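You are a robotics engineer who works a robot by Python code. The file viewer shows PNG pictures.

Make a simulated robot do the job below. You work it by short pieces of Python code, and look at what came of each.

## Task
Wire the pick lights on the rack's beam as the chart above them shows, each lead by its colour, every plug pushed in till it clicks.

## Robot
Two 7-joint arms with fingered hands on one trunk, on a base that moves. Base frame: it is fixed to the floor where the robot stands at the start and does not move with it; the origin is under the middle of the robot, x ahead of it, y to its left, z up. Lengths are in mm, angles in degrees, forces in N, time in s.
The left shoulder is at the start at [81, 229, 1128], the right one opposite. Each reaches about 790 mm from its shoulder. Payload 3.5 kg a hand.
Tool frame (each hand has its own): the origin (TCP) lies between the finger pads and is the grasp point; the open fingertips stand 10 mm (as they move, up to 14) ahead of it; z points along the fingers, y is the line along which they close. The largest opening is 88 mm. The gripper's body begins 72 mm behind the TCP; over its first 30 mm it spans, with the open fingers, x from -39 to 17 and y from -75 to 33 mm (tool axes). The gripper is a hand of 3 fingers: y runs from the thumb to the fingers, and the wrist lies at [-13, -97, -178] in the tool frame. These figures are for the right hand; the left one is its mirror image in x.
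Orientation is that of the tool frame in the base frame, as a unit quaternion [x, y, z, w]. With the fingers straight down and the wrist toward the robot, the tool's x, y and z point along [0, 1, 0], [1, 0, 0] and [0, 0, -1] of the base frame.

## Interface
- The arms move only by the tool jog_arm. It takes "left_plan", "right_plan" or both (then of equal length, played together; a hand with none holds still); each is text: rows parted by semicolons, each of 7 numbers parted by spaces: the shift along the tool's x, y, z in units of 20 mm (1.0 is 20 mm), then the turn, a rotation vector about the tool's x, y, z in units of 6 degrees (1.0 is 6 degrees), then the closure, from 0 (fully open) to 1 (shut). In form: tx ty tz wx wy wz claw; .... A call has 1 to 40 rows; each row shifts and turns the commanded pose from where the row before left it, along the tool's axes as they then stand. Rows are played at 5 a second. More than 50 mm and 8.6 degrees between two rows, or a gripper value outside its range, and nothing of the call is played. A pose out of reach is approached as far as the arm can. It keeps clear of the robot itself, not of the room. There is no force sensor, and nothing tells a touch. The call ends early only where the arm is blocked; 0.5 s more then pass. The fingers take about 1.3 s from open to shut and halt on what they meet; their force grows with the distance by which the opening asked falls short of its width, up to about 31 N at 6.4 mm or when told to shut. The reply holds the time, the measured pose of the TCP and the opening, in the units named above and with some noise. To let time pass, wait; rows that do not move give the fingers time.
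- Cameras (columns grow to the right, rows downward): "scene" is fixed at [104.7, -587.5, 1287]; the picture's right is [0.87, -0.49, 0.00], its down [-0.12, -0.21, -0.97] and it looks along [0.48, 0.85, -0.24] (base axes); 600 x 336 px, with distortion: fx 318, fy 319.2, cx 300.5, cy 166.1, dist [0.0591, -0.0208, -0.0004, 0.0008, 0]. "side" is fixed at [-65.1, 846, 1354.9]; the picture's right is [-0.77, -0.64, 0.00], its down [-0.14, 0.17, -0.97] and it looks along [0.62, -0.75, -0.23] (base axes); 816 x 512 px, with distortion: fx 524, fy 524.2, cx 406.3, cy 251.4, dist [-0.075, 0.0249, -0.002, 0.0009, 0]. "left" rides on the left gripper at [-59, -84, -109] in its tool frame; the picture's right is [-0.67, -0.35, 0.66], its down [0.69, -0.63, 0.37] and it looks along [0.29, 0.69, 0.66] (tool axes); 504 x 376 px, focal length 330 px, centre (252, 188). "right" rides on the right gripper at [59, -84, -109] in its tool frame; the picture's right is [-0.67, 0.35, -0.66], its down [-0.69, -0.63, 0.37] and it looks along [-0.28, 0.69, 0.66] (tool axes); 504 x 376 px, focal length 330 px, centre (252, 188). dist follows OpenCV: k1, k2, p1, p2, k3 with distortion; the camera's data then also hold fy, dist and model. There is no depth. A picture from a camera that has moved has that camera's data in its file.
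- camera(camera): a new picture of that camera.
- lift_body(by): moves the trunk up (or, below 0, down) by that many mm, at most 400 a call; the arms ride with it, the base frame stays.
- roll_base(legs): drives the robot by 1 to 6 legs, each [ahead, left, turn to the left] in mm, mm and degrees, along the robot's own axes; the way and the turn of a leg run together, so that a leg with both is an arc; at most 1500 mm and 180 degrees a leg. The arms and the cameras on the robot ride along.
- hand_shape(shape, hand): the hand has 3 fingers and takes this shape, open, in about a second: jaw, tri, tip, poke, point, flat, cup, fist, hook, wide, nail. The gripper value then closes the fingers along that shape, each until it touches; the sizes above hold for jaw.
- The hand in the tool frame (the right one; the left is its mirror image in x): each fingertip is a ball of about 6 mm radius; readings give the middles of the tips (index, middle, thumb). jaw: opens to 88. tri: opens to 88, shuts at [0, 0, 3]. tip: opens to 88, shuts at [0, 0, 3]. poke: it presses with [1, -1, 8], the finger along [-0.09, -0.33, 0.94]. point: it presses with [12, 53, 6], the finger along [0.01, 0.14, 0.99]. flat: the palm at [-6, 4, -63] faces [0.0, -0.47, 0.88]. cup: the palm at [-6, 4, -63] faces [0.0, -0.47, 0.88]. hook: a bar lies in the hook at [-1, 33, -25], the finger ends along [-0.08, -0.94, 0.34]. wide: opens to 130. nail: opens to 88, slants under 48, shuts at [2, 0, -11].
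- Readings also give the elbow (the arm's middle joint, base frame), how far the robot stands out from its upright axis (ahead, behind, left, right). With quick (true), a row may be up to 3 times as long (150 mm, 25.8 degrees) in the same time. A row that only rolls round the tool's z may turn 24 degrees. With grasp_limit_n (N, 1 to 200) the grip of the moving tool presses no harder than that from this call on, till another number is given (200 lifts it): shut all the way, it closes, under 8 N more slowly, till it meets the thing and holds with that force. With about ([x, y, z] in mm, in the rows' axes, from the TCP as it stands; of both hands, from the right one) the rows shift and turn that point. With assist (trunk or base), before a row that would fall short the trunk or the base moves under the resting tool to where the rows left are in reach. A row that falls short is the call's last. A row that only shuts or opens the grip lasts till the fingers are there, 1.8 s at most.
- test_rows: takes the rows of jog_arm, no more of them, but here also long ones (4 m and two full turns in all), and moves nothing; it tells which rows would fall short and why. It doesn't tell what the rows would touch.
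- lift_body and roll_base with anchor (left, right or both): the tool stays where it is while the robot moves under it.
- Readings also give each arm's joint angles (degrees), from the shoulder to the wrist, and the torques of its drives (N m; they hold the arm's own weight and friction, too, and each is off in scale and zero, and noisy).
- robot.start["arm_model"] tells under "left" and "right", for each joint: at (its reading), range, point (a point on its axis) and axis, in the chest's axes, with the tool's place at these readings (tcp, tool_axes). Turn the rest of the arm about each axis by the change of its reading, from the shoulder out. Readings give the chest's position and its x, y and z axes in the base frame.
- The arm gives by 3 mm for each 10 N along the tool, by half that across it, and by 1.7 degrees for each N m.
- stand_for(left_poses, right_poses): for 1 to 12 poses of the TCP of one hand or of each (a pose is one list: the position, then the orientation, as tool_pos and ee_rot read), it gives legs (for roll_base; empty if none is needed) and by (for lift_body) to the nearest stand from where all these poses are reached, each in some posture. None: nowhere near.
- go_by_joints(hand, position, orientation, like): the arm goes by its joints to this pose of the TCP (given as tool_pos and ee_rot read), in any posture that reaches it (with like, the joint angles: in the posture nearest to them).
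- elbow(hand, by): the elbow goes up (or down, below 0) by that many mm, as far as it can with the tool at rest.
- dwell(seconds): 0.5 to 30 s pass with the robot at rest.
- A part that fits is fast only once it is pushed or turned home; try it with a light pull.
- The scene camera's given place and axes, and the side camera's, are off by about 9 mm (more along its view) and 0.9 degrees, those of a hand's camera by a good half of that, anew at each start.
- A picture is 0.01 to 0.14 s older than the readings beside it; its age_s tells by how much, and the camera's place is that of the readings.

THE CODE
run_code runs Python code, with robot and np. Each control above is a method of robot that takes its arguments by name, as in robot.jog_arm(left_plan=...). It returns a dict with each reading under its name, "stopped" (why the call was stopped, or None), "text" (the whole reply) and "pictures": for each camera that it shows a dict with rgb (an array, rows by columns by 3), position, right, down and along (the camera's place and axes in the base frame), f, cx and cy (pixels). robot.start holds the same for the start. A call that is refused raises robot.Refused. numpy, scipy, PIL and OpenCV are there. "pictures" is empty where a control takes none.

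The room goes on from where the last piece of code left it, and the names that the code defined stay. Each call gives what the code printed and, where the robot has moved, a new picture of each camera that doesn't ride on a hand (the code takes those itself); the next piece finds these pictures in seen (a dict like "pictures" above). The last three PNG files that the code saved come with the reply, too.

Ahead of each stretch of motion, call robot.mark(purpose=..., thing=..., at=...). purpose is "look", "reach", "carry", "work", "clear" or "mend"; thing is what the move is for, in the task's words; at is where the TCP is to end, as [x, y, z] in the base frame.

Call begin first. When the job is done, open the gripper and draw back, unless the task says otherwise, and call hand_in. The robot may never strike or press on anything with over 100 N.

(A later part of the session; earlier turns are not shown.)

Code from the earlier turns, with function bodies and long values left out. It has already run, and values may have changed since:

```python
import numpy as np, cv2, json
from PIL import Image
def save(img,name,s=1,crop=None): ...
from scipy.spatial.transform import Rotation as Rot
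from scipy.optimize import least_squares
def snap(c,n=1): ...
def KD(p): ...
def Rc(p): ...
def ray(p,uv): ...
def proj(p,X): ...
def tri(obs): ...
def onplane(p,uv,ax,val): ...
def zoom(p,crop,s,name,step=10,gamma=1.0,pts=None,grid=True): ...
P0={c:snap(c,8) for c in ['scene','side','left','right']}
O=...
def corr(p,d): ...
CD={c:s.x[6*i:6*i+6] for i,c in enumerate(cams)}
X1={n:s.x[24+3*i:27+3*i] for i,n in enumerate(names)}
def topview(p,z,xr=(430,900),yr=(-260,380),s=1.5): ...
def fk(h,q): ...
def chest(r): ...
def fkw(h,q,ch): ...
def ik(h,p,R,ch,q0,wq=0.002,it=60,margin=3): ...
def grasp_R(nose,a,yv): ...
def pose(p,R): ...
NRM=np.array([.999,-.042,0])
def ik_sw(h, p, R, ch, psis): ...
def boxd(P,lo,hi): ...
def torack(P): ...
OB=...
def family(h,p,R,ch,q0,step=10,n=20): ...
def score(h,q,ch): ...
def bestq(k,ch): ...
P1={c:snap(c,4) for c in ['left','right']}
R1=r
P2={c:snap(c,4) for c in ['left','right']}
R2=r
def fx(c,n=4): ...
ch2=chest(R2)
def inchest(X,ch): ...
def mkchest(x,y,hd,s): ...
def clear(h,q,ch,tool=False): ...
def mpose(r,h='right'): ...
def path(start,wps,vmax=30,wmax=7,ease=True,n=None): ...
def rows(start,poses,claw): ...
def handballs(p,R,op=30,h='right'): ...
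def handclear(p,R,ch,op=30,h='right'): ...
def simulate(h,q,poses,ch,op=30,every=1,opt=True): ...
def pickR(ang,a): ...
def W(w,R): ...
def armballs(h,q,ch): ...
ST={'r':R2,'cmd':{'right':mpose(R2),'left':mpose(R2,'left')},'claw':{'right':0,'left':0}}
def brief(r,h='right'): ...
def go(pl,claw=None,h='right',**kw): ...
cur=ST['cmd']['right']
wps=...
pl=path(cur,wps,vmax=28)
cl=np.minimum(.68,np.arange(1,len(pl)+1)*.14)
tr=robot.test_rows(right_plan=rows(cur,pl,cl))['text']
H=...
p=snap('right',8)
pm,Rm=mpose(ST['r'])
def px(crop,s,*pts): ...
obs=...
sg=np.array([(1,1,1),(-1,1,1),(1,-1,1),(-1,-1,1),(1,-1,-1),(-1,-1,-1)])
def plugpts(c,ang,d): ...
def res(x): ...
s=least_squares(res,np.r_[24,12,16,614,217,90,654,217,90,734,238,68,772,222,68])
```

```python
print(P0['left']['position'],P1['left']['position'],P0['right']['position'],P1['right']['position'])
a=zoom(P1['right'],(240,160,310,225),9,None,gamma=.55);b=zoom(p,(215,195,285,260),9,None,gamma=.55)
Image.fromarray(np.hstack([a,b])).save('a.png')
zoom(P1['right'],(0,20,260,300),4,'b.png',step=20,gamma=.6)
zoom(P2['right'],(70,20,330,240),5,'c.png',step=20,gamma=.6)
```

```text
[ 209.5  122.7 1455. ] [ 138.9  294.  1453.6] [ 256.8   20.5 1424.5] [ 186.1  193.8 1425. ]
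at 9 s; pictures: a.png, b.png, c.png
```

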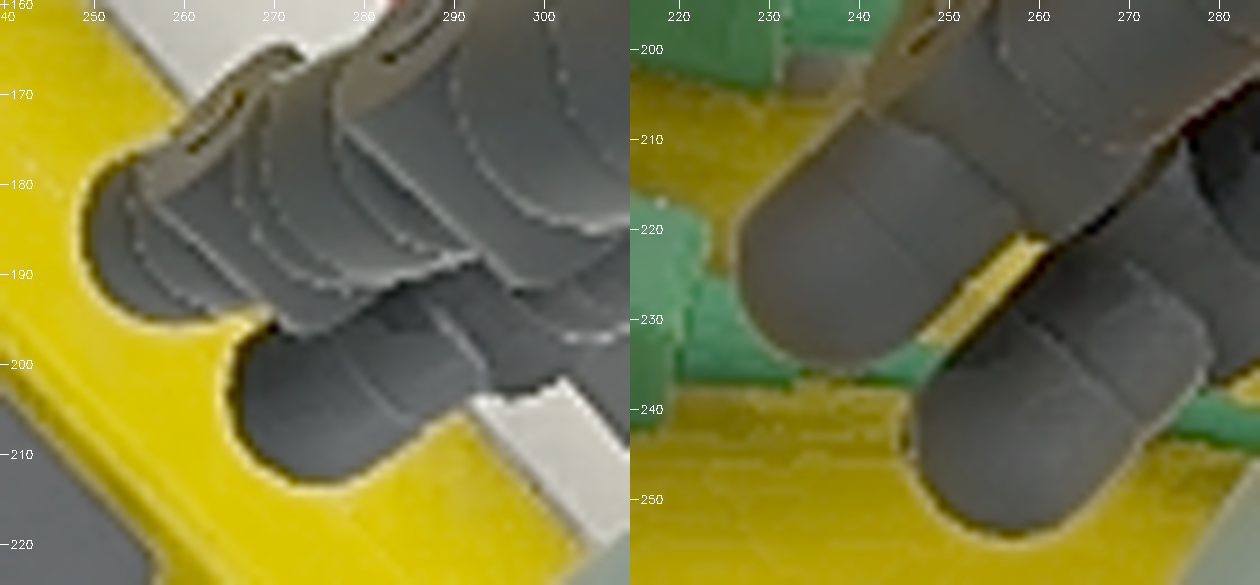

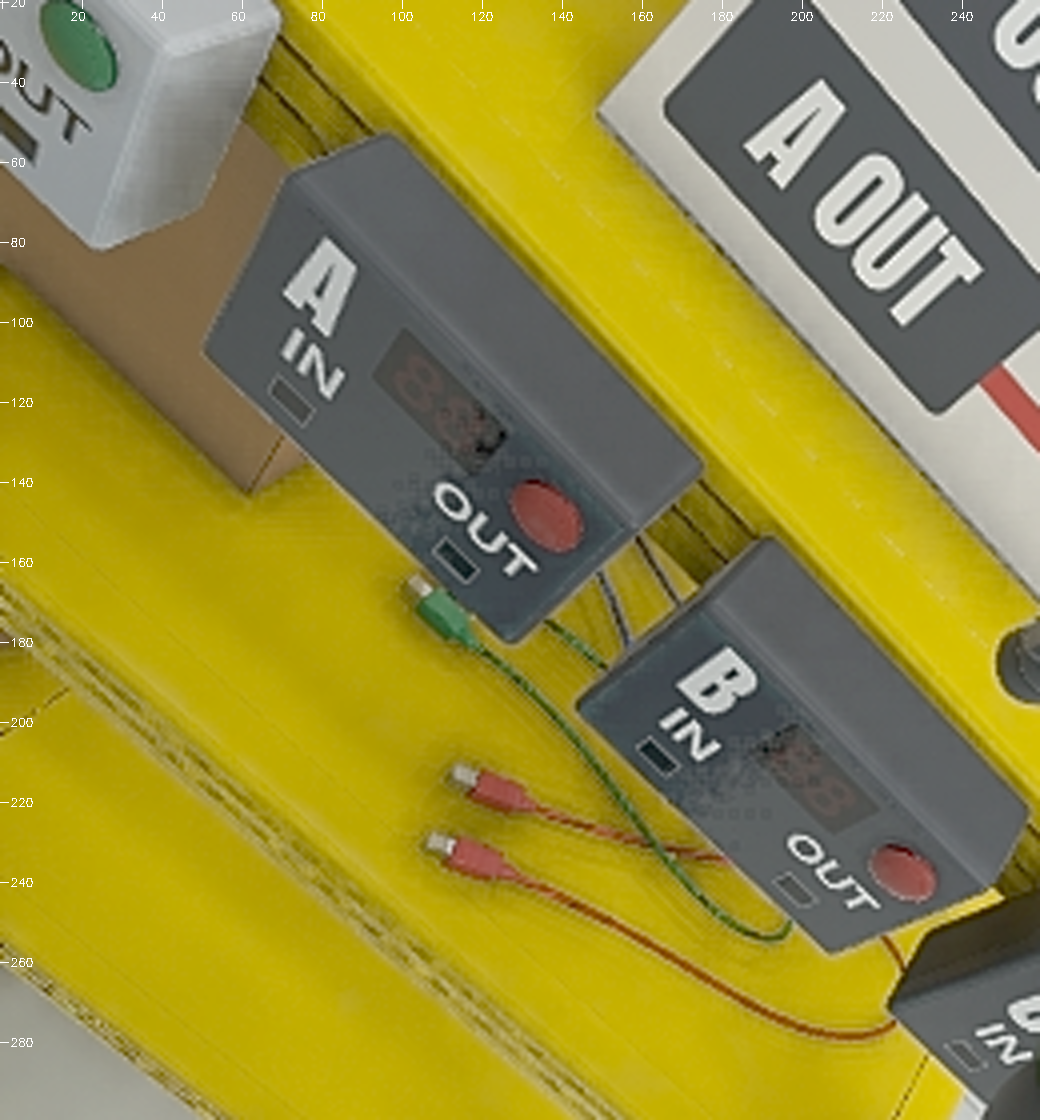

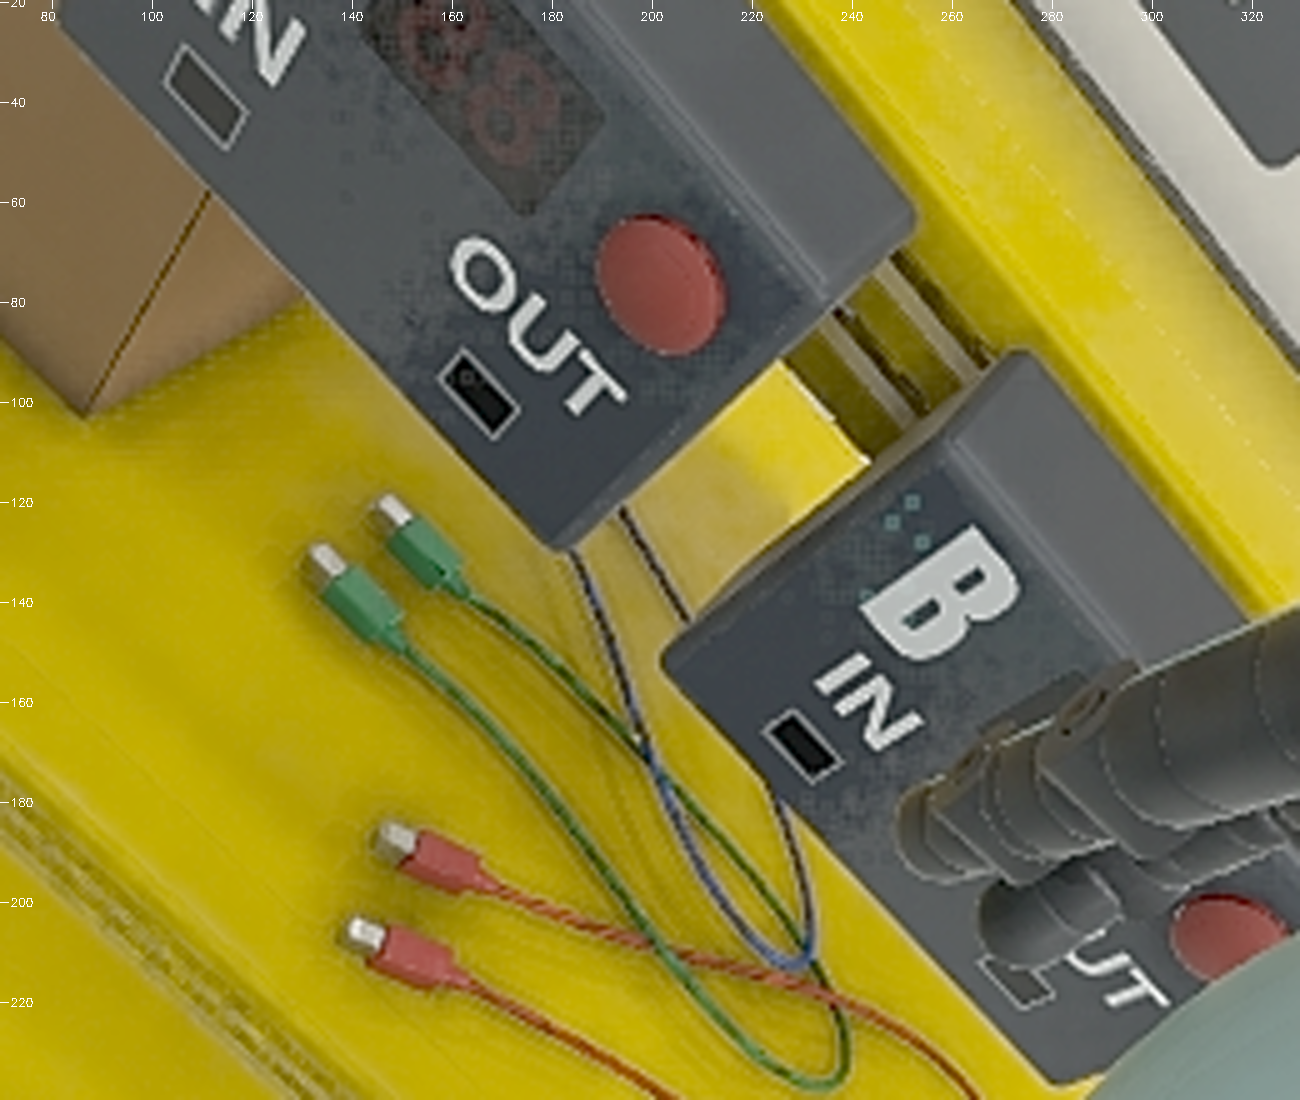

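```python
MR={'right':np.array([[-0.671,0.3475,-0.655],[-0.6848,-0.6293,0.3675],[-0.2848,0.6948,0.6603]])}
MR['left']=MR['right']*[-1,1,1]*np.array([[-1],[1],[1]])
for h in MR:u,s_,vt=np.linalg.svd(MR[h]);MR[h]=u@vt
MP={'right':np.array([59.,-84,-109]),'left':np.array([-59.,-84,-109])}
def toolpose(p,r,h):
    pm,Rm=mpose(r,h);Rt=Rc(p).T@MR[h];pt=np.array(p['position'])-Rt@MP[h]
    return (pm+pt)/2,Rot.from_matrix([Rm,Rt]).mean().as_matrix()
def camat(p,tp,h,d):
    q=dict(p);q['position']=tp[0]+tp[1]@MP[h];q['right'],q['down'],q['along']=MR[h]@tp[1].T
    return corr(q,d)
def pert(tp,d): return tp[0]+d[:3],Rot.from_rotvec(np.radians(d[3:])).as_matrix()@tp[1]
V=[]
def addview(h,p,r,ob): V.append(dict(h=h,p=p,tp=toolpose(p,r,h),ob=ob))
def ob_(crop,s,**k): return {n:px(crop,s,uv)[0] for n,uv in k.items()}
addview('right',P0['right'],robot.start,O['right']);addview('left',P0['left'],robot.start,O['left'])
addview('right',P1['right'],R1,ob_((0,20),4,AI=(291,402),AO=(456,560),BI=(657,755),BO=(796,890),CI=(966,1055),Ab=(547,516),Bb=(903,872),Hb=(80,42),box=(251,492),g1=(441,613),r1=(477,858),r2=(498,790)))
addview('right',P2['right'],R2,ob_((70,20),5,AI=(205,97),AO=(478,394),BI=(803,746),BO=(1016,980),Ab=(661,284),box=(87,416),g1=(361,602),g2=(424,549),r1=(412,957),r2=(446,861)))
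cen={k:tuple(proj(p,np.r_[s.x[3+3*i:5+3*i],749])[0]) for i,k in enumerate(obs)}
addview('right',p,ST['r'],dict(cen,box=(49.5,222.8)))
O['side']['box']=(309.5,478);O['scene']['box']=(293.5,246.5);O['scene'].update(b1=(340.8,245.8),b2=(352.3,245))
X1['box']=np.array([594,331,741.])
FT=[((5.3,49.5,2.7),(258.3,185.5)),((-9.1,49.6,3.0),(274.7,203.7)),((4.8,19.9,3.0),(237.6,224.7)),((-8.6,20.1,4.3),(256.5,243.1))]
SOCK=['HO','AI','AO','BI','BO','CI','CO']
CD={'side':CD['side'],'scene':CD['scene'],'left':np.zeros(6),'right':np.zeros(6)}
def BA(verbose=True):
    global X1,CD,NRM
    names=sorted({n for v in V for n in v['ob']}|set(O['side'])|set(O['scene']))
    cams=['side','scene','left','right'];nv=len(V)
    sg_={'side':[5,5,8,.55,.55,.55],'scene':[5,5,8,.55,.55,.55],'left':[3.5,3.5,5,.35,.35,.35],'right':[3.5,3.5,5,.35,.35,.35]}
    def res(x):
        r=[];X={n:x[24+6*nv+3*i:24+6*nv+3*i+3] for i,n in enumerate(names)};D={c:x[6*i:6*i+6] for i,c in enumerate(cams)}
        for c in cams:r.append(D[c]/sg_[c])
        for c in ['side','scene']:
            r.append((proj(corr(P0[c],D[c]),[X[n] for n in O[c]])-np.array(list(O[c].values()))).ravel()/.5)
        for i,v in enumerate(V):
            d=x[24+6*i:30+6*i];r.append(d/[.8,.8,.8,.1,.1,.1])
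            r.append((proj(camat(v['p'],pert(v['tp'],d),v['h'],D[v['h']]),[X[n] for n in v['ob']])-np.array(list(v['ob'].values()))).ravel()/.45)
        q=camat(V[0]['p'],(np.zeros(3),np.eye(3)),'right',D['right'])
        r.append((proj(q,[f[0] for f in FT])-np.array([f[1] for f in FT])).ravel()/1.0)
        Sx=np.array([X[n] for n in SOCK]);r.append((Sx[:,2]-Sx[:,2].mean())/.15)
        k=np.polyfit(Sx[:,1],Sx[:,0],1);r.append((Sx[:,0]-np.polyval(k,Sx[:,1]))/.15)
        Z=np.array([X[n][2] for n in ['r1','r2','g1','g2','b1','b2']]);r.append((Z-Z.mean())/.5)
        return np.concatenate(r)
    x0=np.concatenate([CD[c] for c in cams]+[v.get('d',np.zeros(6)) for v in V]+[X1[n] for n in names])
    s=least_squares(res,x0,loss='soft_l1',f_scale=2)
    CD={c:s.x[6*i:6*i+6] for i,c in enumerate(cams)}
    for i,v in enumerate(V):v['d']=s.x[24+6*i:30+6*i]
    for i,n in enumerate(names):X1[n]=s.x[24+6*nv+3*i:24+6*nv+3*i+3]
    Sx=np.array([X1[n] for n in SOCK]);k=np.polyfit(Sx[:,1],Sx[:,0],1);NRM=np.array([1,-k[0],0]);NRM/=np.linalg.norm(NRM)
    if verbose:
        print(s.cost,len(s.fun),len(s.x),CD,np.degrees(k[0]));print({n:X1[n].round(1).tolist() for n in names});print([v['d'].round(2).tolist() for v in V])
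        print(proj(camat(V[0]['p'],(np.zeros(3),np.eye(3)),'right',CD['right']),[f[0] for f in FT])-np.array([f[1] for f in FT]))
BA()
```

```text
42.657211887455105 236 108 {'side': array([-3.48, -0.94,  1.67, -0.21, -0.21, -0.35]), 'scene': array([ 0.2 , -1.02, 15.01, -0.52, -0.07, -0.06]), 'left': array([  4.92,  -2.41, -12.55,  -0.02,   0.11,   0.24]), 'right': array([ 4.27, -2.96,  1.07, -0.69, -0.5 ,  0.02])} 2.3226904079349167
{'AI': [439.8, 278.5, 1065.5], 'AO': [437.2, 214.9, 1065.5], 'Ab': [436.2, 204.7, 1113.6], 'BI': [433.8, 129.0, 1065.5], 'BO': [431.1, 64.7, 1065.5], 'Bb': [430.5, 54.7, 1113.4], 'CI': [427.6, -21.1, 1065.5], 'CO': [425.1, -84.8, 1065.5], 'Cb': [424.1, -95.3, 1114.4], 'HO': [443.7, 374.0, 1065.6], 'Hb': [443.0, 364.4, 1114.2], 'b1': [731.9, 237.4, 762.3], 'b2': [768.4, 221.2, 762.3], 'box': [595.3, 326.2, 753.5], 'g1': [613.5, 216.3, 762.3], 'g2': [653.5, 215.1, 762.4], 'r1': [516.8, 117.2, 762.4], 'r2': [553.9, 131.7, 762.5]}
[[0.12, 0.5, -0.04, 0.01, -0.02, -0.02], [-0.14, -0.28, 0.04, -0.0, -0.02, 0.02], [-0.32, 0.27, 0.01, 0.03, 0.01, 0.02], [0.5, -0.25, 0.56, -0.02, -0.02, 0.01], [-0.29, -0.35, -0.59, -0.03, -0.0, -0.0]]
[[-0.07  0.48]
 [ 0.25  0.1 ]
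 [ 0.88 -0.16]
 [-1.3  -0.44]]
at 9 s; pictures: none, as the robot has not moved
```

```python
A=32
Rg=pickR(65.5,A);tb=np.array([732,238,757.])
cur=ST['cmd']['right']
pl=path(cur,[(tb-Rg[:,2]*70+[-60,0,10],Rg),(tb-Rg[:,2]*58,Rg)],vmax=28)
q=simulate('right',ST['r']['right_joint angles'],pl+[(tb,Rg)],chest(ST['r']),every=1)
print(robot.test_rows(right_plan=rows(cur,pl+[(tb-Rg[:,2]*30,Rg),(tb-[0,0,8],Rg)],.68))['text'])
```

```text
1 [555. 192. 835.] q [ 103.   49.  -65.  110. -158.   84.  -90.] e 0 elb [ 369. -174.  944.] units 21 | units 57
2 [582. 196. 834.] q [ 107.   48.  -70.  103. -155.   81.  -88.] e 0 elb [ 375. -159.  961.] units 20 | units 60
3 [609. 199. 832.] q [ 109.   44.  -71.   96. -154.   81.  -89.] e 0 elb [ 381. -140.  962.] units 20 | units 72
4 [637. 202. 829.] q [ 110.   40.  -72.   87. -154.   80.  -91.] e 0 elb [ 385. -120.  962.] units 24 | peas 65
5 [664. 205. 825.] q [ 111.   36.  -72.   78. -153.   79.  -93.] e 0 elb [389. -99. 960.] units 28 | peas 52
6 [690. 208. 818.] q [ 110.   33.  -71.   69. -151.   74.  -96.] e 0 elb [390. -81. 952.] units 37 | peas 50
7 [710. 209. 810.] q [ 112.   30.  -75.   61. -145.   68.  -97.] e 0 elb [391. -64. 957.] units 33 | peas 48
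8 [719. 210. 806.] q [ 112.   28.  -75.   57. -144.   66.  -98.] e 0 elb [391. -55. 954.] units 36 | peas 47
9 [732. 238. 757.] q [ 111.   18.  -80.   42. -139.   56.  -97.] e 0 elb [385.  -5. 932.] units 59 | lower 2
every row is in reach
right fingertips at the last pose, as now bent (base frame): [[756.0, 233.0, 749.0], [751.0, 223.0, 741.0], [716.0, 246.0, 747.0]]
at 9 s; pictures: scene, side
```

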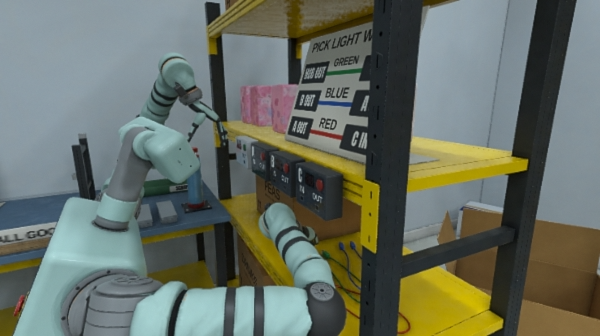

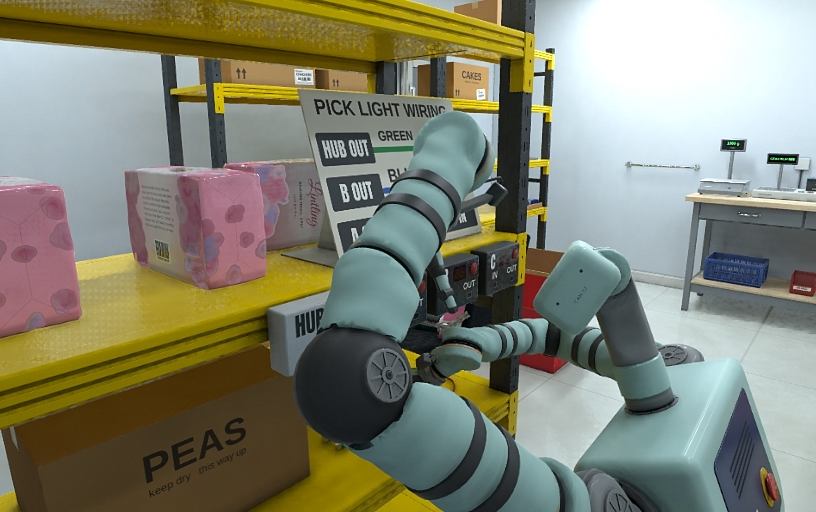

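```python
r=go(pl)
p=snap('right',6);H.append((p,r));zoom(p,(0,0,504,376),2.5,'a.png',step=50,gamma=.8)
zoom(p,(150,130,300,280),8,'b.png',step=10,gamma=.7)
```

```text
t 11.5 stopped None pos [723.0, 209.7, 806.7] open 27.6 elb [389.8, -55.1, 953.9] 
  q [112.3, 28.7, -74.1, 57.8, -144.7, 67.3, -98.8] tau [16.35, 4.45, 4.78, 0.25, -0.32, -0.38, 0.03] chest [28.7, 174.5, 951.0] [-53.0, 401.0] {"right joints allow a turn about the tool's z of": [30.0, -50.0]}
  meas-cmd [ 3.75 -0.33  0.51] [-0.25 -0.13 -0.36]
at 12 s; pictures: scene, side, a.png, b.png
```

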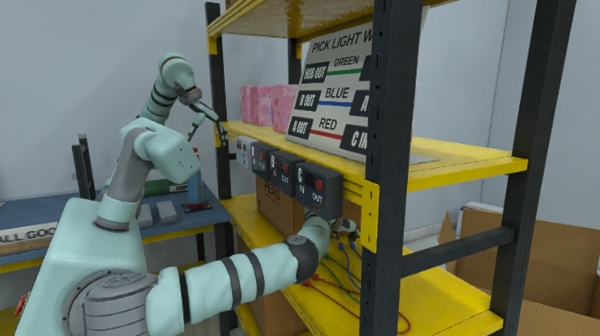

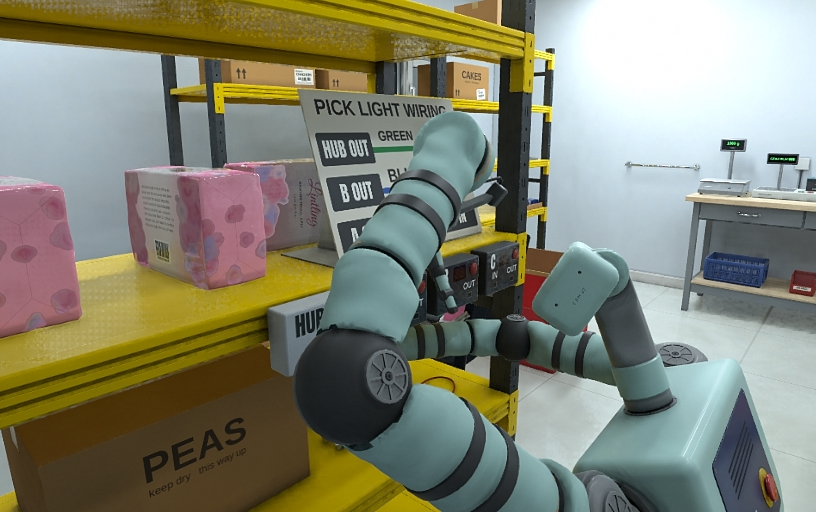

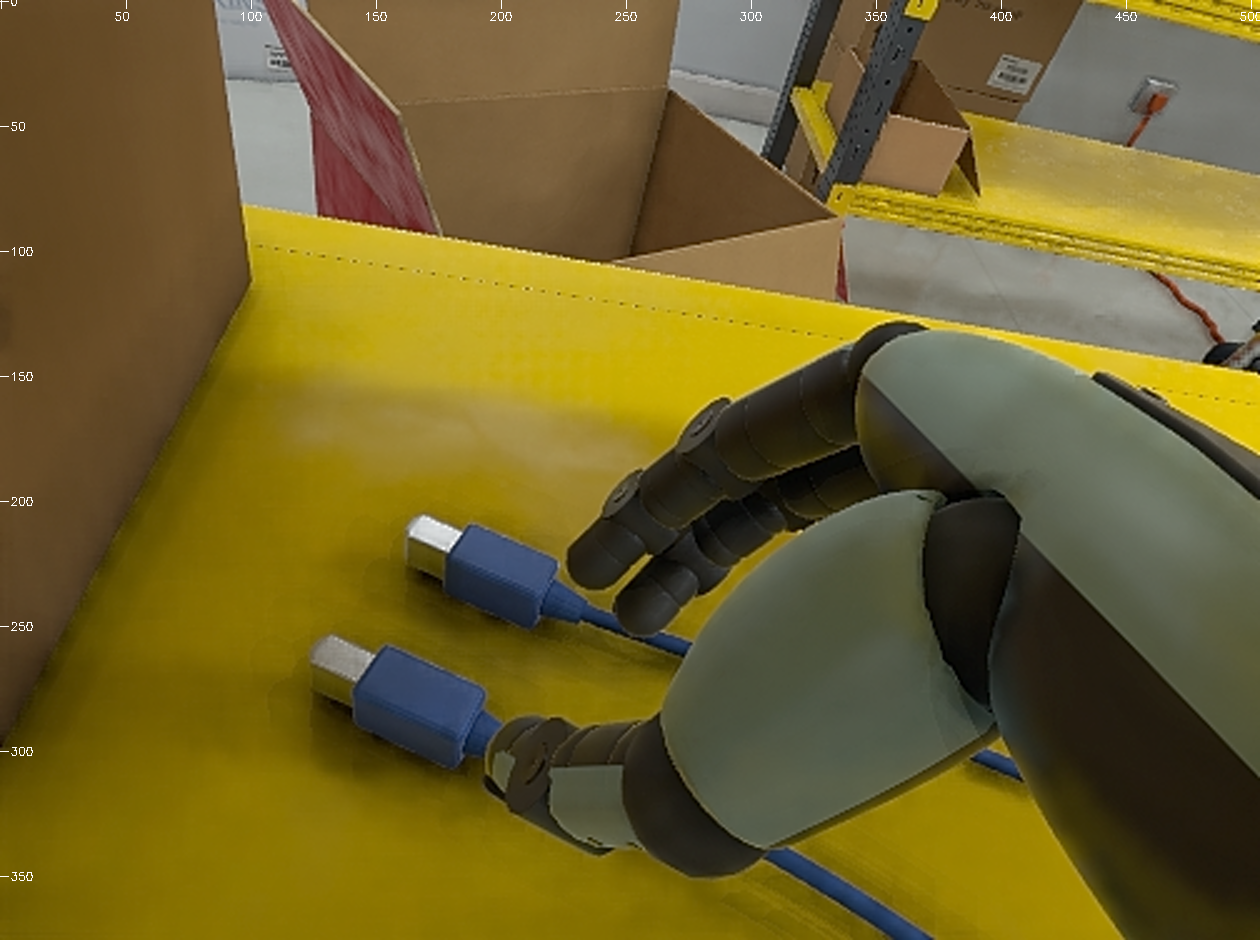

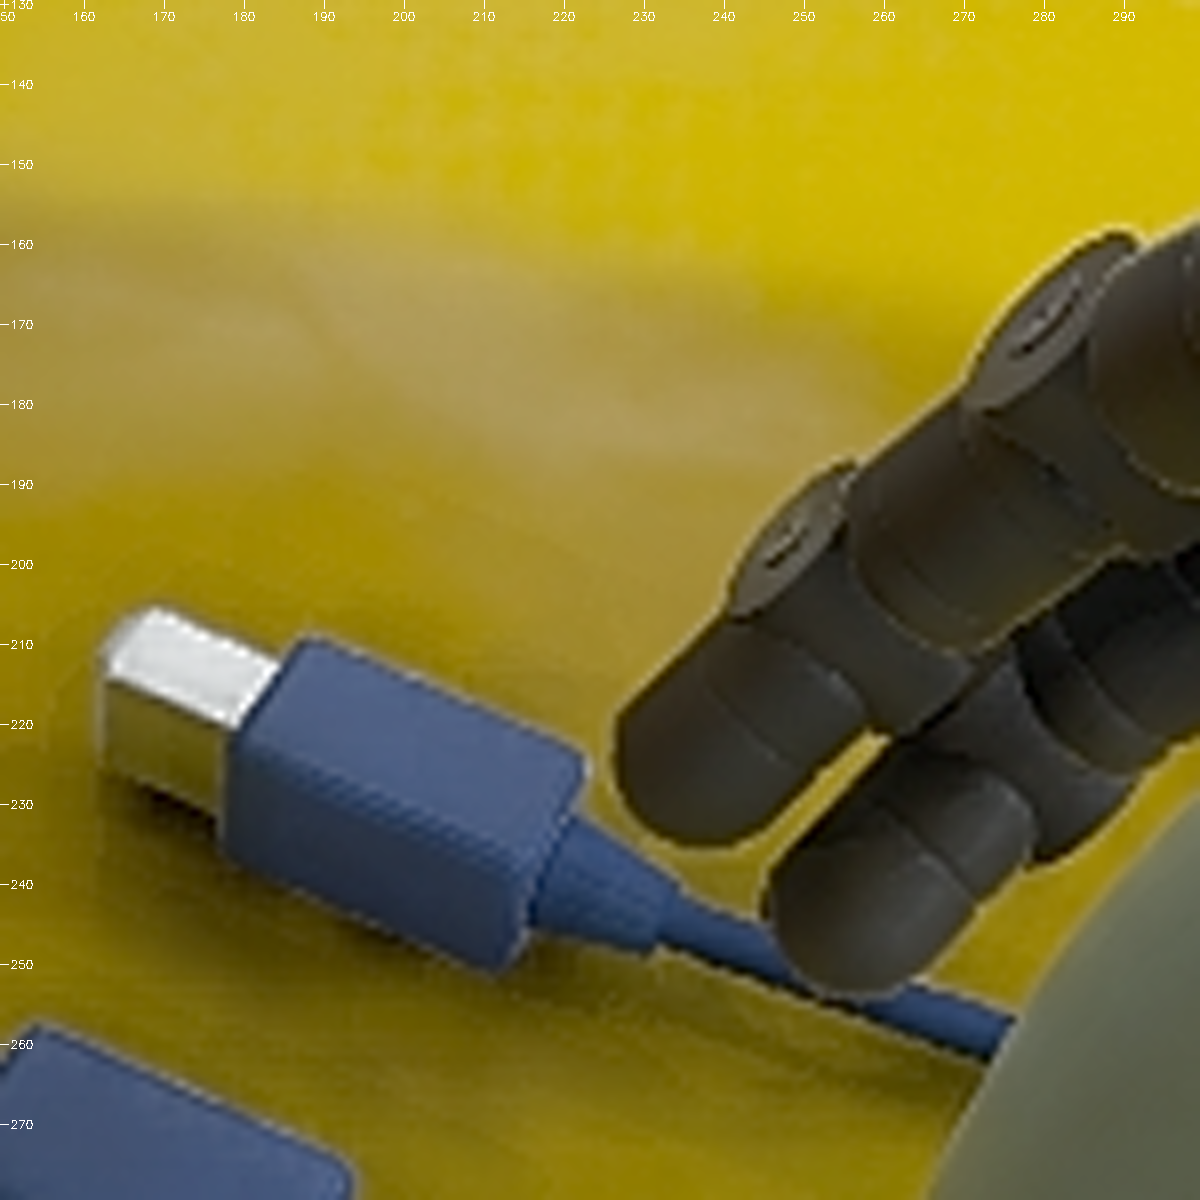

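```python
zoom(p,(115,240,215,320),12,'a.png',step=10,gamma=.7)
```

```text
at 12 s; pictures: a.png
```

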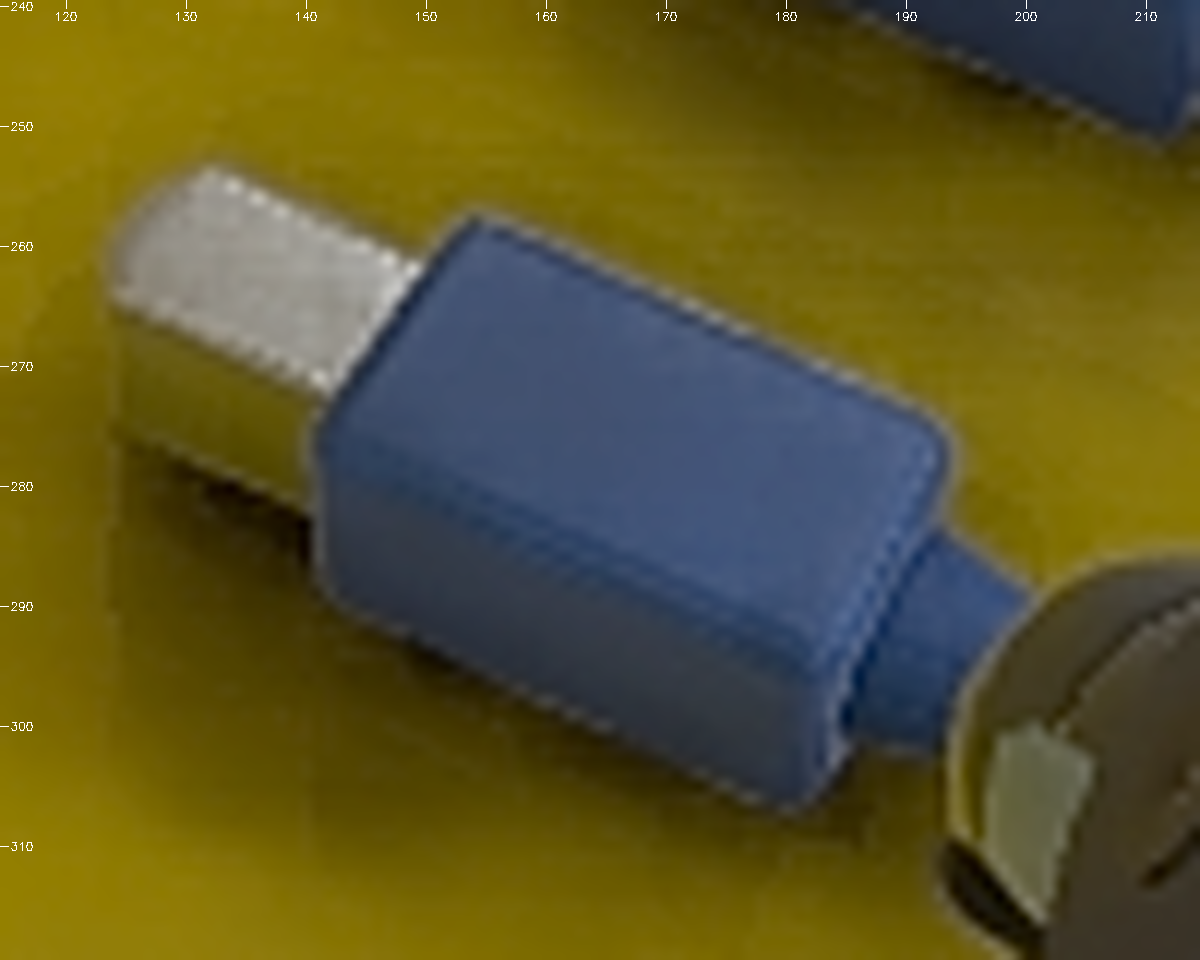

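```python
obs2={'b1':px((115,240),12,(478,205),(968,428),(312,428),(828,672),(322,592),(802,828)),'b2':px((150,130),8,(308,630),(594,758),(226,745),(524,880),(223,855),(502,982))}
def rc(p,r,h='right'): return camat(p,toolpose(p,r,h),h,CD[h])
def fit2():
    c0,c1=rc(*H[0]),rc(*H[1])
    def res(x):
        return np.concatenate([(proj(c,plugpts(np.r_[x[4+3*i:6+3*i],x[3]],x[6+3*i],x[:3]))-np.array(o[k])).ravel() for i,k in enumerate(obs) for c,o in [(c0,obs),(c1,obs2)] if k in o])
    s=least_squares(res,np.r_[24,12,16,755,614,217,90,654,217,90,734,238,68,772,222,68]);print(s.x[:4],s.x[4:].reshape(-1,3),np.std(s.fun));return s,c0,c1
s,c0,c1=fit2()
cen2={}
for k in obs2:
    f=least_squares(lambda x:(proj(c1,plugpts(np.r_[x[:2],s.x[3]],x[2],s.x[:3]))-np.array(obs2[k])).ravel(),[740,230,66]);cen2[k]=tuple(proj(c1,np.r_[f.x[:2],s.x[3]])[0])
addview('right',*H[1],dict(cen2,box2=(100,111.5)));V[4]['ob']['box2']=(188.3,63);X1['box2']=np.array([880,315,750.])
BA();s,c0,c1=fit2()
zt=s.x[3]
print([onplane(c1,uv,2,zt+6).round(1) for uv in px((115,240),12,(213,165),(112,293))],[onplane(c1,uv,2,zt-6).round(1) for uv in px((115,240),12,(116,430))])
```

```text
[ 24.81  12.49  14.42 762.4 ] [[614.39 216.73  87.54]
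 [654.43 215.56  88.12]
 [733.54 237.27  65.02]
 [769.27 221.14  65.23]] 0.45700465510828514
43.392311435503444 250 117 {'side': array([-3.51, -0.89,  0.41, -0.21, -0.19, -0.37]), 'scene': array([-0.1 , -0.86, 13.  , -0.52, -0.13, -0.03]), 'left': array([  4.85,  -2.28, -12.67,  -0.06,   0.11,   0.25]), 'right': array([ 4.16, -2.97,  1.01, -0.68, -0.54,  0.01])} 2.334918030470219
{'AI': [440.2, 278.6, 1065.2], 'AO': [437.6, 214.9, 1065.2], 'Ab': [436.5, 204.7, 1113.4], 'BI': [434.1, 128.9, 1065.2], 'BO': [431.5, 64.5, 1065.2], 'Bb': [430.9, 54.5, 1113.2], 'CI': [428.0, -21.4, 1065.2], 'CO': [425.4, -85.2, 1065.2], 'Cb': [424.4, -95.6, 1114.2], 'HO': [444.1, 374.3, 1065.2], 'Hb': [443.4, 364.6, 1113.9], 'b1': [734.0, 237.3, 761.1], 'b2': [770.0, 221.0, 761.3], 'box': [596.1, 326.4, 752.7], 'box2': [894.5, 309.0, 751.6], 'g1': [614.5, 216.2, 761.2], 'g2': [654.7, 215.0, 761.3], 'r1': [517.6, 117.0, 761.2], 'r2': [554.8, 131.5, 761.4]}
[[0.16, 0.39, -0.03, 0.0, -0.03, -0.02], [-0.14, -0.28, 0.04, -0.0, -0.02, 0.02], [-0.34, 0.32, 0.04, 0.04, 0.01, 0.03], [0.51, -0.21, 0.5, -0.01, -0.01, 0.01], [-0.07, -0.55, -0.66, -0.04, -0.0, -0.03], [-0.22, 0.17, 0.06, 0.0, -0.0, 0.02]]
[[-0.1   0.49]
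 [ 0.22  0.09]
 [ 0.88 -0.17]
 [-1.3  -0.45]]
[ 24.81  12.5   14.42 762.4 ] [[614.41 216.68  87.52]
 [654.45 215.49  88.1 ]
 [733.56 237.25  64.99]
 [769.29 221.1   65.21]] 0.4312664690427887
[array([746.8, 257.3, 768.4]), array([740.1, 260.4, 768.4])] [array([740. , 260.9, 756.4])]
at 12 s; pictures: none, as the robot has not moved
```

```python
r=robot.hand_shape(shape='tip',hand='right');ST['r']=r;ST['claw']['right']=0;brief(r);print(r['right_fingertips'],r['right_shape'])
p=snap('right',4);H.append((p,r));zoom(p,(0,0,504,376),2.5,'a.png',step=50,gamma=.7)
```

```text
t 12.4 stopped None pos [723.1, 209.8, 806.5] open 80.4 elb [389.8, -55.1, 953.9] 
  q [112.2, 28.7, -74.1, 57.8, -144.9, 67.3, -98.7] tau [16.75, 3.98, 4.79, -0.08, -0.25, -0.31, 0.03] chest [28.8, 174.5, 951.0] [-53.0, 401.0] {}
  meas-cmd [ 3.85 -0.23  0.31] [-0.25 -0.13 -0.36]
[[1.0, 47.3, 2.0], [-7.8, -3.6, -38.4], [0.4, -48.9, 0.9]] tip
at 15 s; pictures: scene, side, a.png
```

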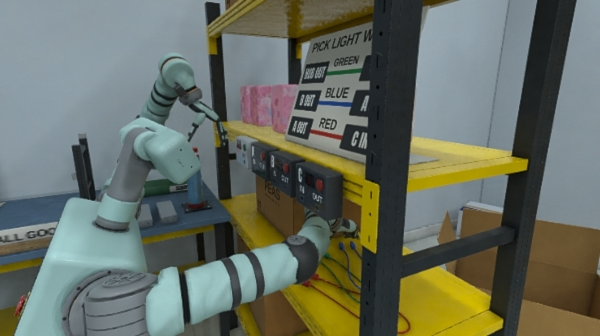

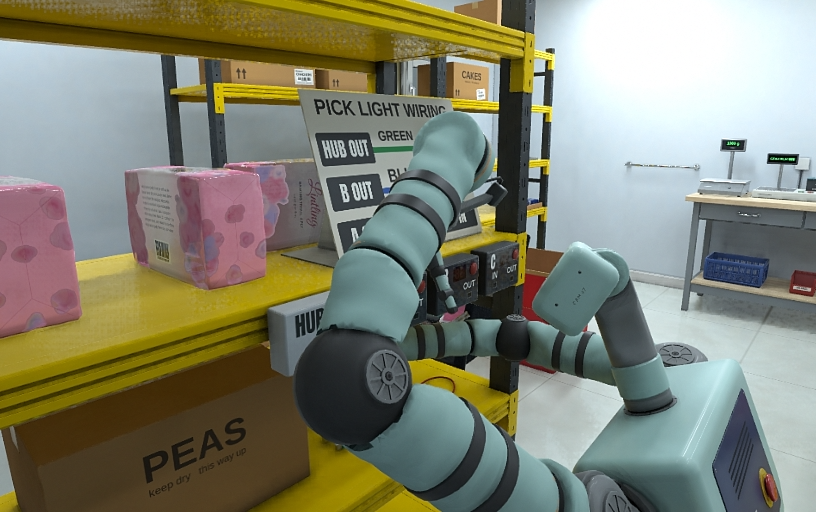

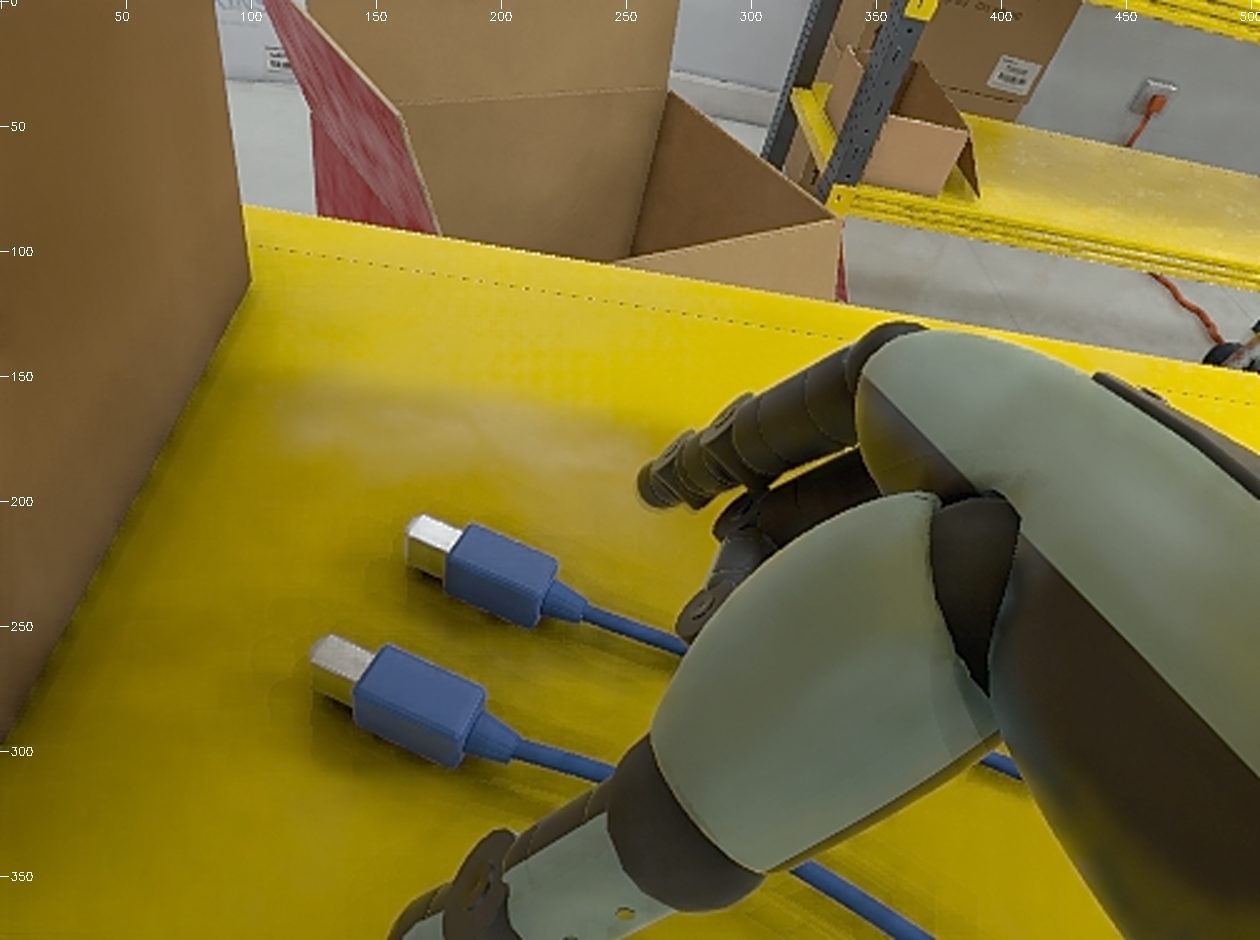

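```python
A=48;ZP=762.3
OB['lower']=([458,-215,700],[900,1200,754.5]);OB['units']=([429,-120,1047],[475,470,1138]);OB['upper']=([465,-215,1085],[900,1200,1138])
def anchor(p,r,h='right'): ST['cmd'][h]=toolpose(p,r,h)
anchor(*H[1])
c=np.array([733.56,237.25,ZP]);Rg=pickR(65.0,A);tg_=c-Rg[:,2]*2.7
cur=ST['cmd']['right']
pl=path(cur,[(tg_+[0,0,22]-Rg[:,2]*5,Rg)],vmax=9,wmax=3.5)
pl+=path(pl[-1],[(tg_,Rg)],vmax=8)
cl=np.minimum(.69,np.arange(1,len(pl)+1)*.17);print(len(pl))
q=simulate('right',ST['r']['right_joint angles'],pl,chest(ST['r']),every=3)
tr=robot.test_rows(right_plan=rows(cur,pl,cl))['text'];print(tr)
if tr.startswith('every row'):
    r=go(pl,cl);print(r['right_fingertips'])
    p=snap('right',4);H.append((p,r));cc=rc(p,r)
    tp=toolpose(p,r,'right');print(tp[0]-tg_)
    ft=tp[0]+np.array(r['right_fingertips'])@tp[1].T
    zoom(p,(150,170,330,330),7,'a.png',step=10,gamma=.7,pts=np.vstack([proj(cc,plugpts(c,65,[24.8,12.5,14.4])),proj(cc,ft)]))
```

```text
11
1 [723. 212. 804.] q [ 113.   29.  -78.   58. -141.   63.  -94.] e 0 elb [393. -56. 957.] units 41 | lower 35
4 [729. 226. 793.] q [ 113.   30.  -85.   60. -142.   48.  -75.] e 0 elb [393. -62. 954.] units 44 | lower 24
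7 [731. 233. 786.] q [ 113.   30.  -89.   60. -144.   43.  -65.] e 0 elb [393. -61. 951.] units 46 | lower 15
10 [733. 235. 767.] q [ 114.   28.  -94.   58. -143.   39.  -60.] e 0 elb [393. -51. 950.] units 48 | lower -4
11 [733. 235. 764.] q [ 113.   28.  -94.   57. -143.   39.  -59.] e 0 elb [393. -51. 948.] units 50 | lower -6
every row is in reach
right fingertips at the last pose, as now bent (base frame): [[777.0, 216.0, 764.0], [716.0, 205.0, 785.0], [688.0, 257.0, 764.0]]
t 20.7 stopped None pos [733.4, 236.2, 764.3] open 26.5 elb [384.3, -56.3, 896.4] 
  q [101.5, 26.3, -68.1, 58.1, -156.0, 49.7, -79.3] tau [16.28, 3.9, 4.8, 1.16, -0.3, -0.25, 0.04] chest [28.8, 174.5, 951.0] [-53.0, 401.0] {"right joints allow a turn about the tool's z of": [40.0, -80.0]}
  meas-cmd [0.69 0.77 0.19] [-0.03  0.15  0.38]
[[0.2, 20.1, 3.6], [-7.6, -3.9, -39.4], [0.4, -20.8, 2.0]]
[0.2  0.49 0.23]
at 21 s; pictures: scene, side, a.png
```

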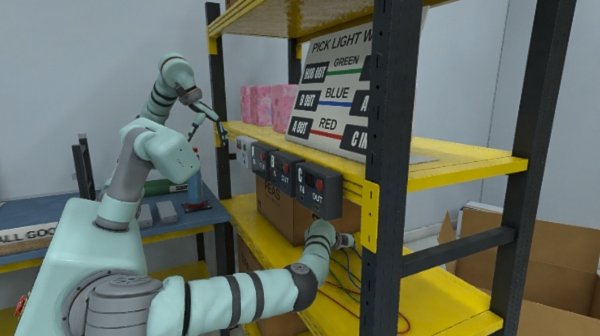

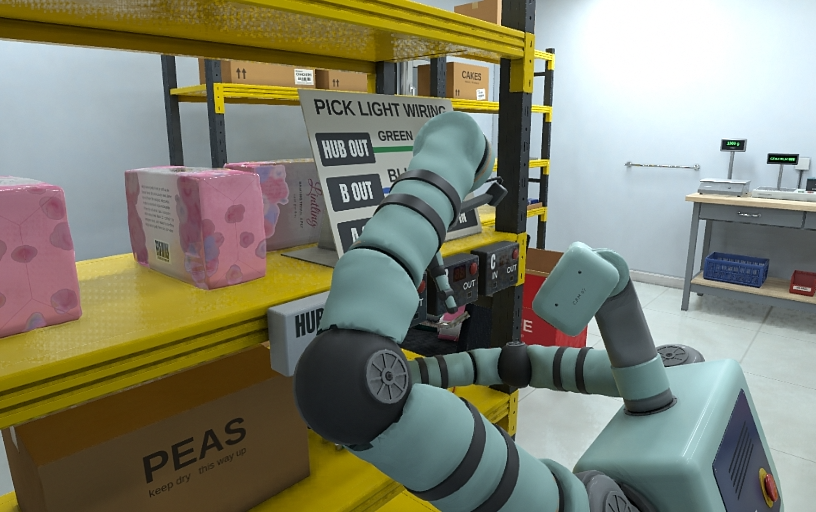

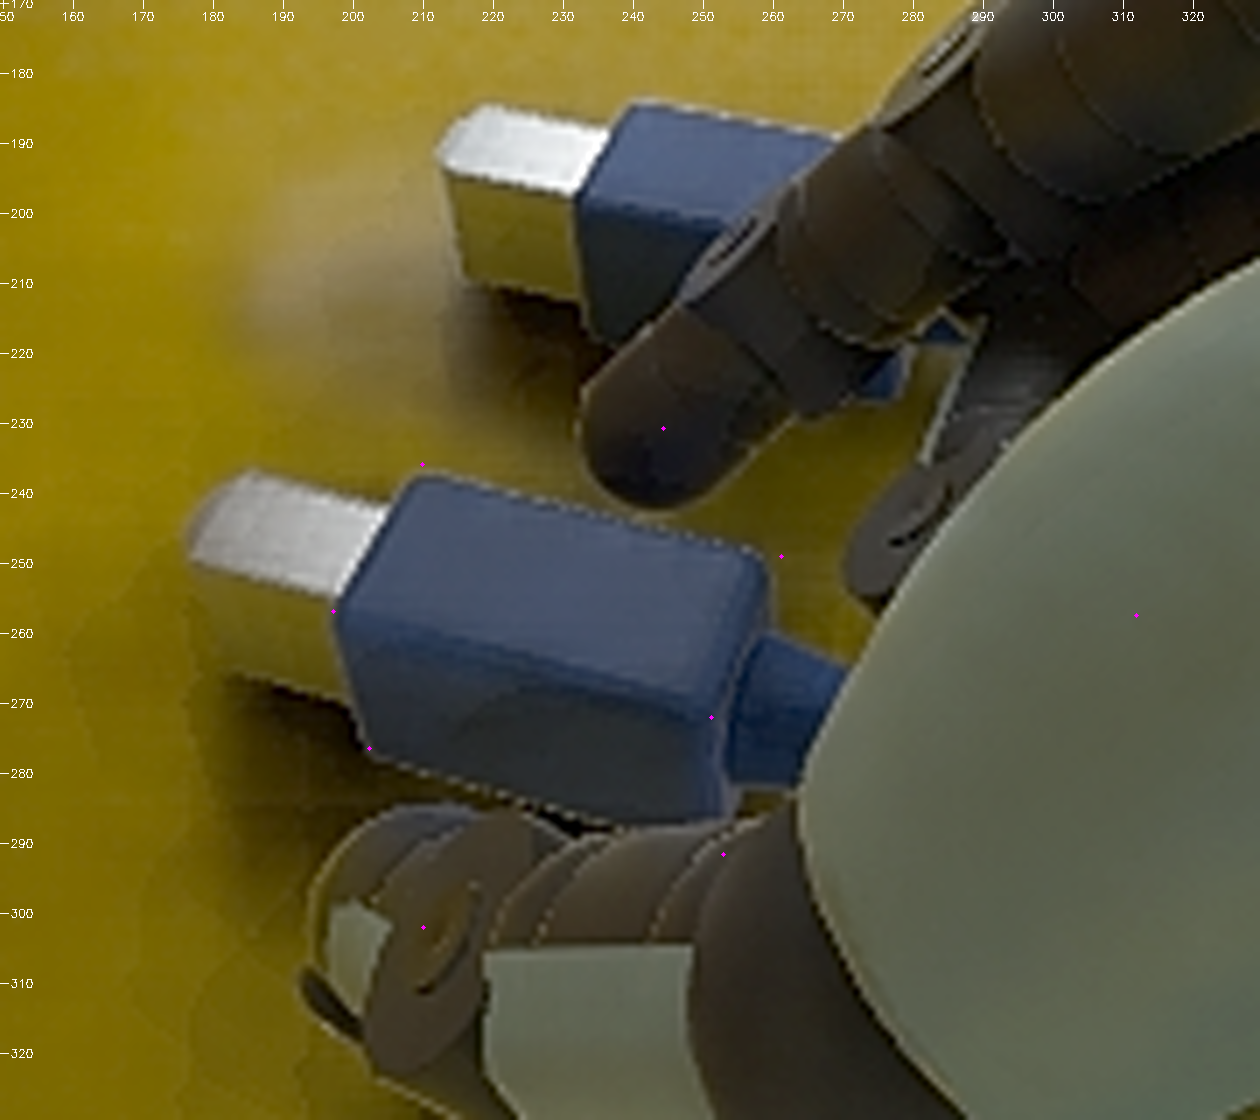

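```python
r=go([ST['cmd']['right']],1.0);print(r['right_fingertips'])
p=snap('right',4);H.append((p,r));cc=rc(p,r)
tp=toolpose(p,r,'right');ft=tp[0]+np.array(r['right_fingertips'])@tp[1].T
zoom(p,(150,170,330,330),7,'a.png',step=10,gamma=.7,pts=np.vstack([proj(cc,plugpts(c,65,[24.8,12.5,14.4])),proj(cc,ft)]))
```

```text
t 22.4 stopped None pos [733.3, 236.1, 764.3] open 8.2 elb [387.2, -60.5, 897.0] 
  q [101.5, 26.3, -68.1, 58.1, -156.0, 49.8, -79.3] tau [16.77, 3.67, 4.88, 0.78, -0.23, -0.38, 0.01] chest [28.8, 174.5, 951.0] [-53.0, 401.0] {"right joints allow a turn about the tool's z of": [40.0, -80.0]}
  meas-cmd [0.59 0.67 0.19] [-0.03  0.15  0.38]
[[1.1, 8.8, 2.6], [-7.1, -2.5, -45.5], [-0.3, -10.6, 2.4]]
at 22 s; pictures: scene, side, a.png
```

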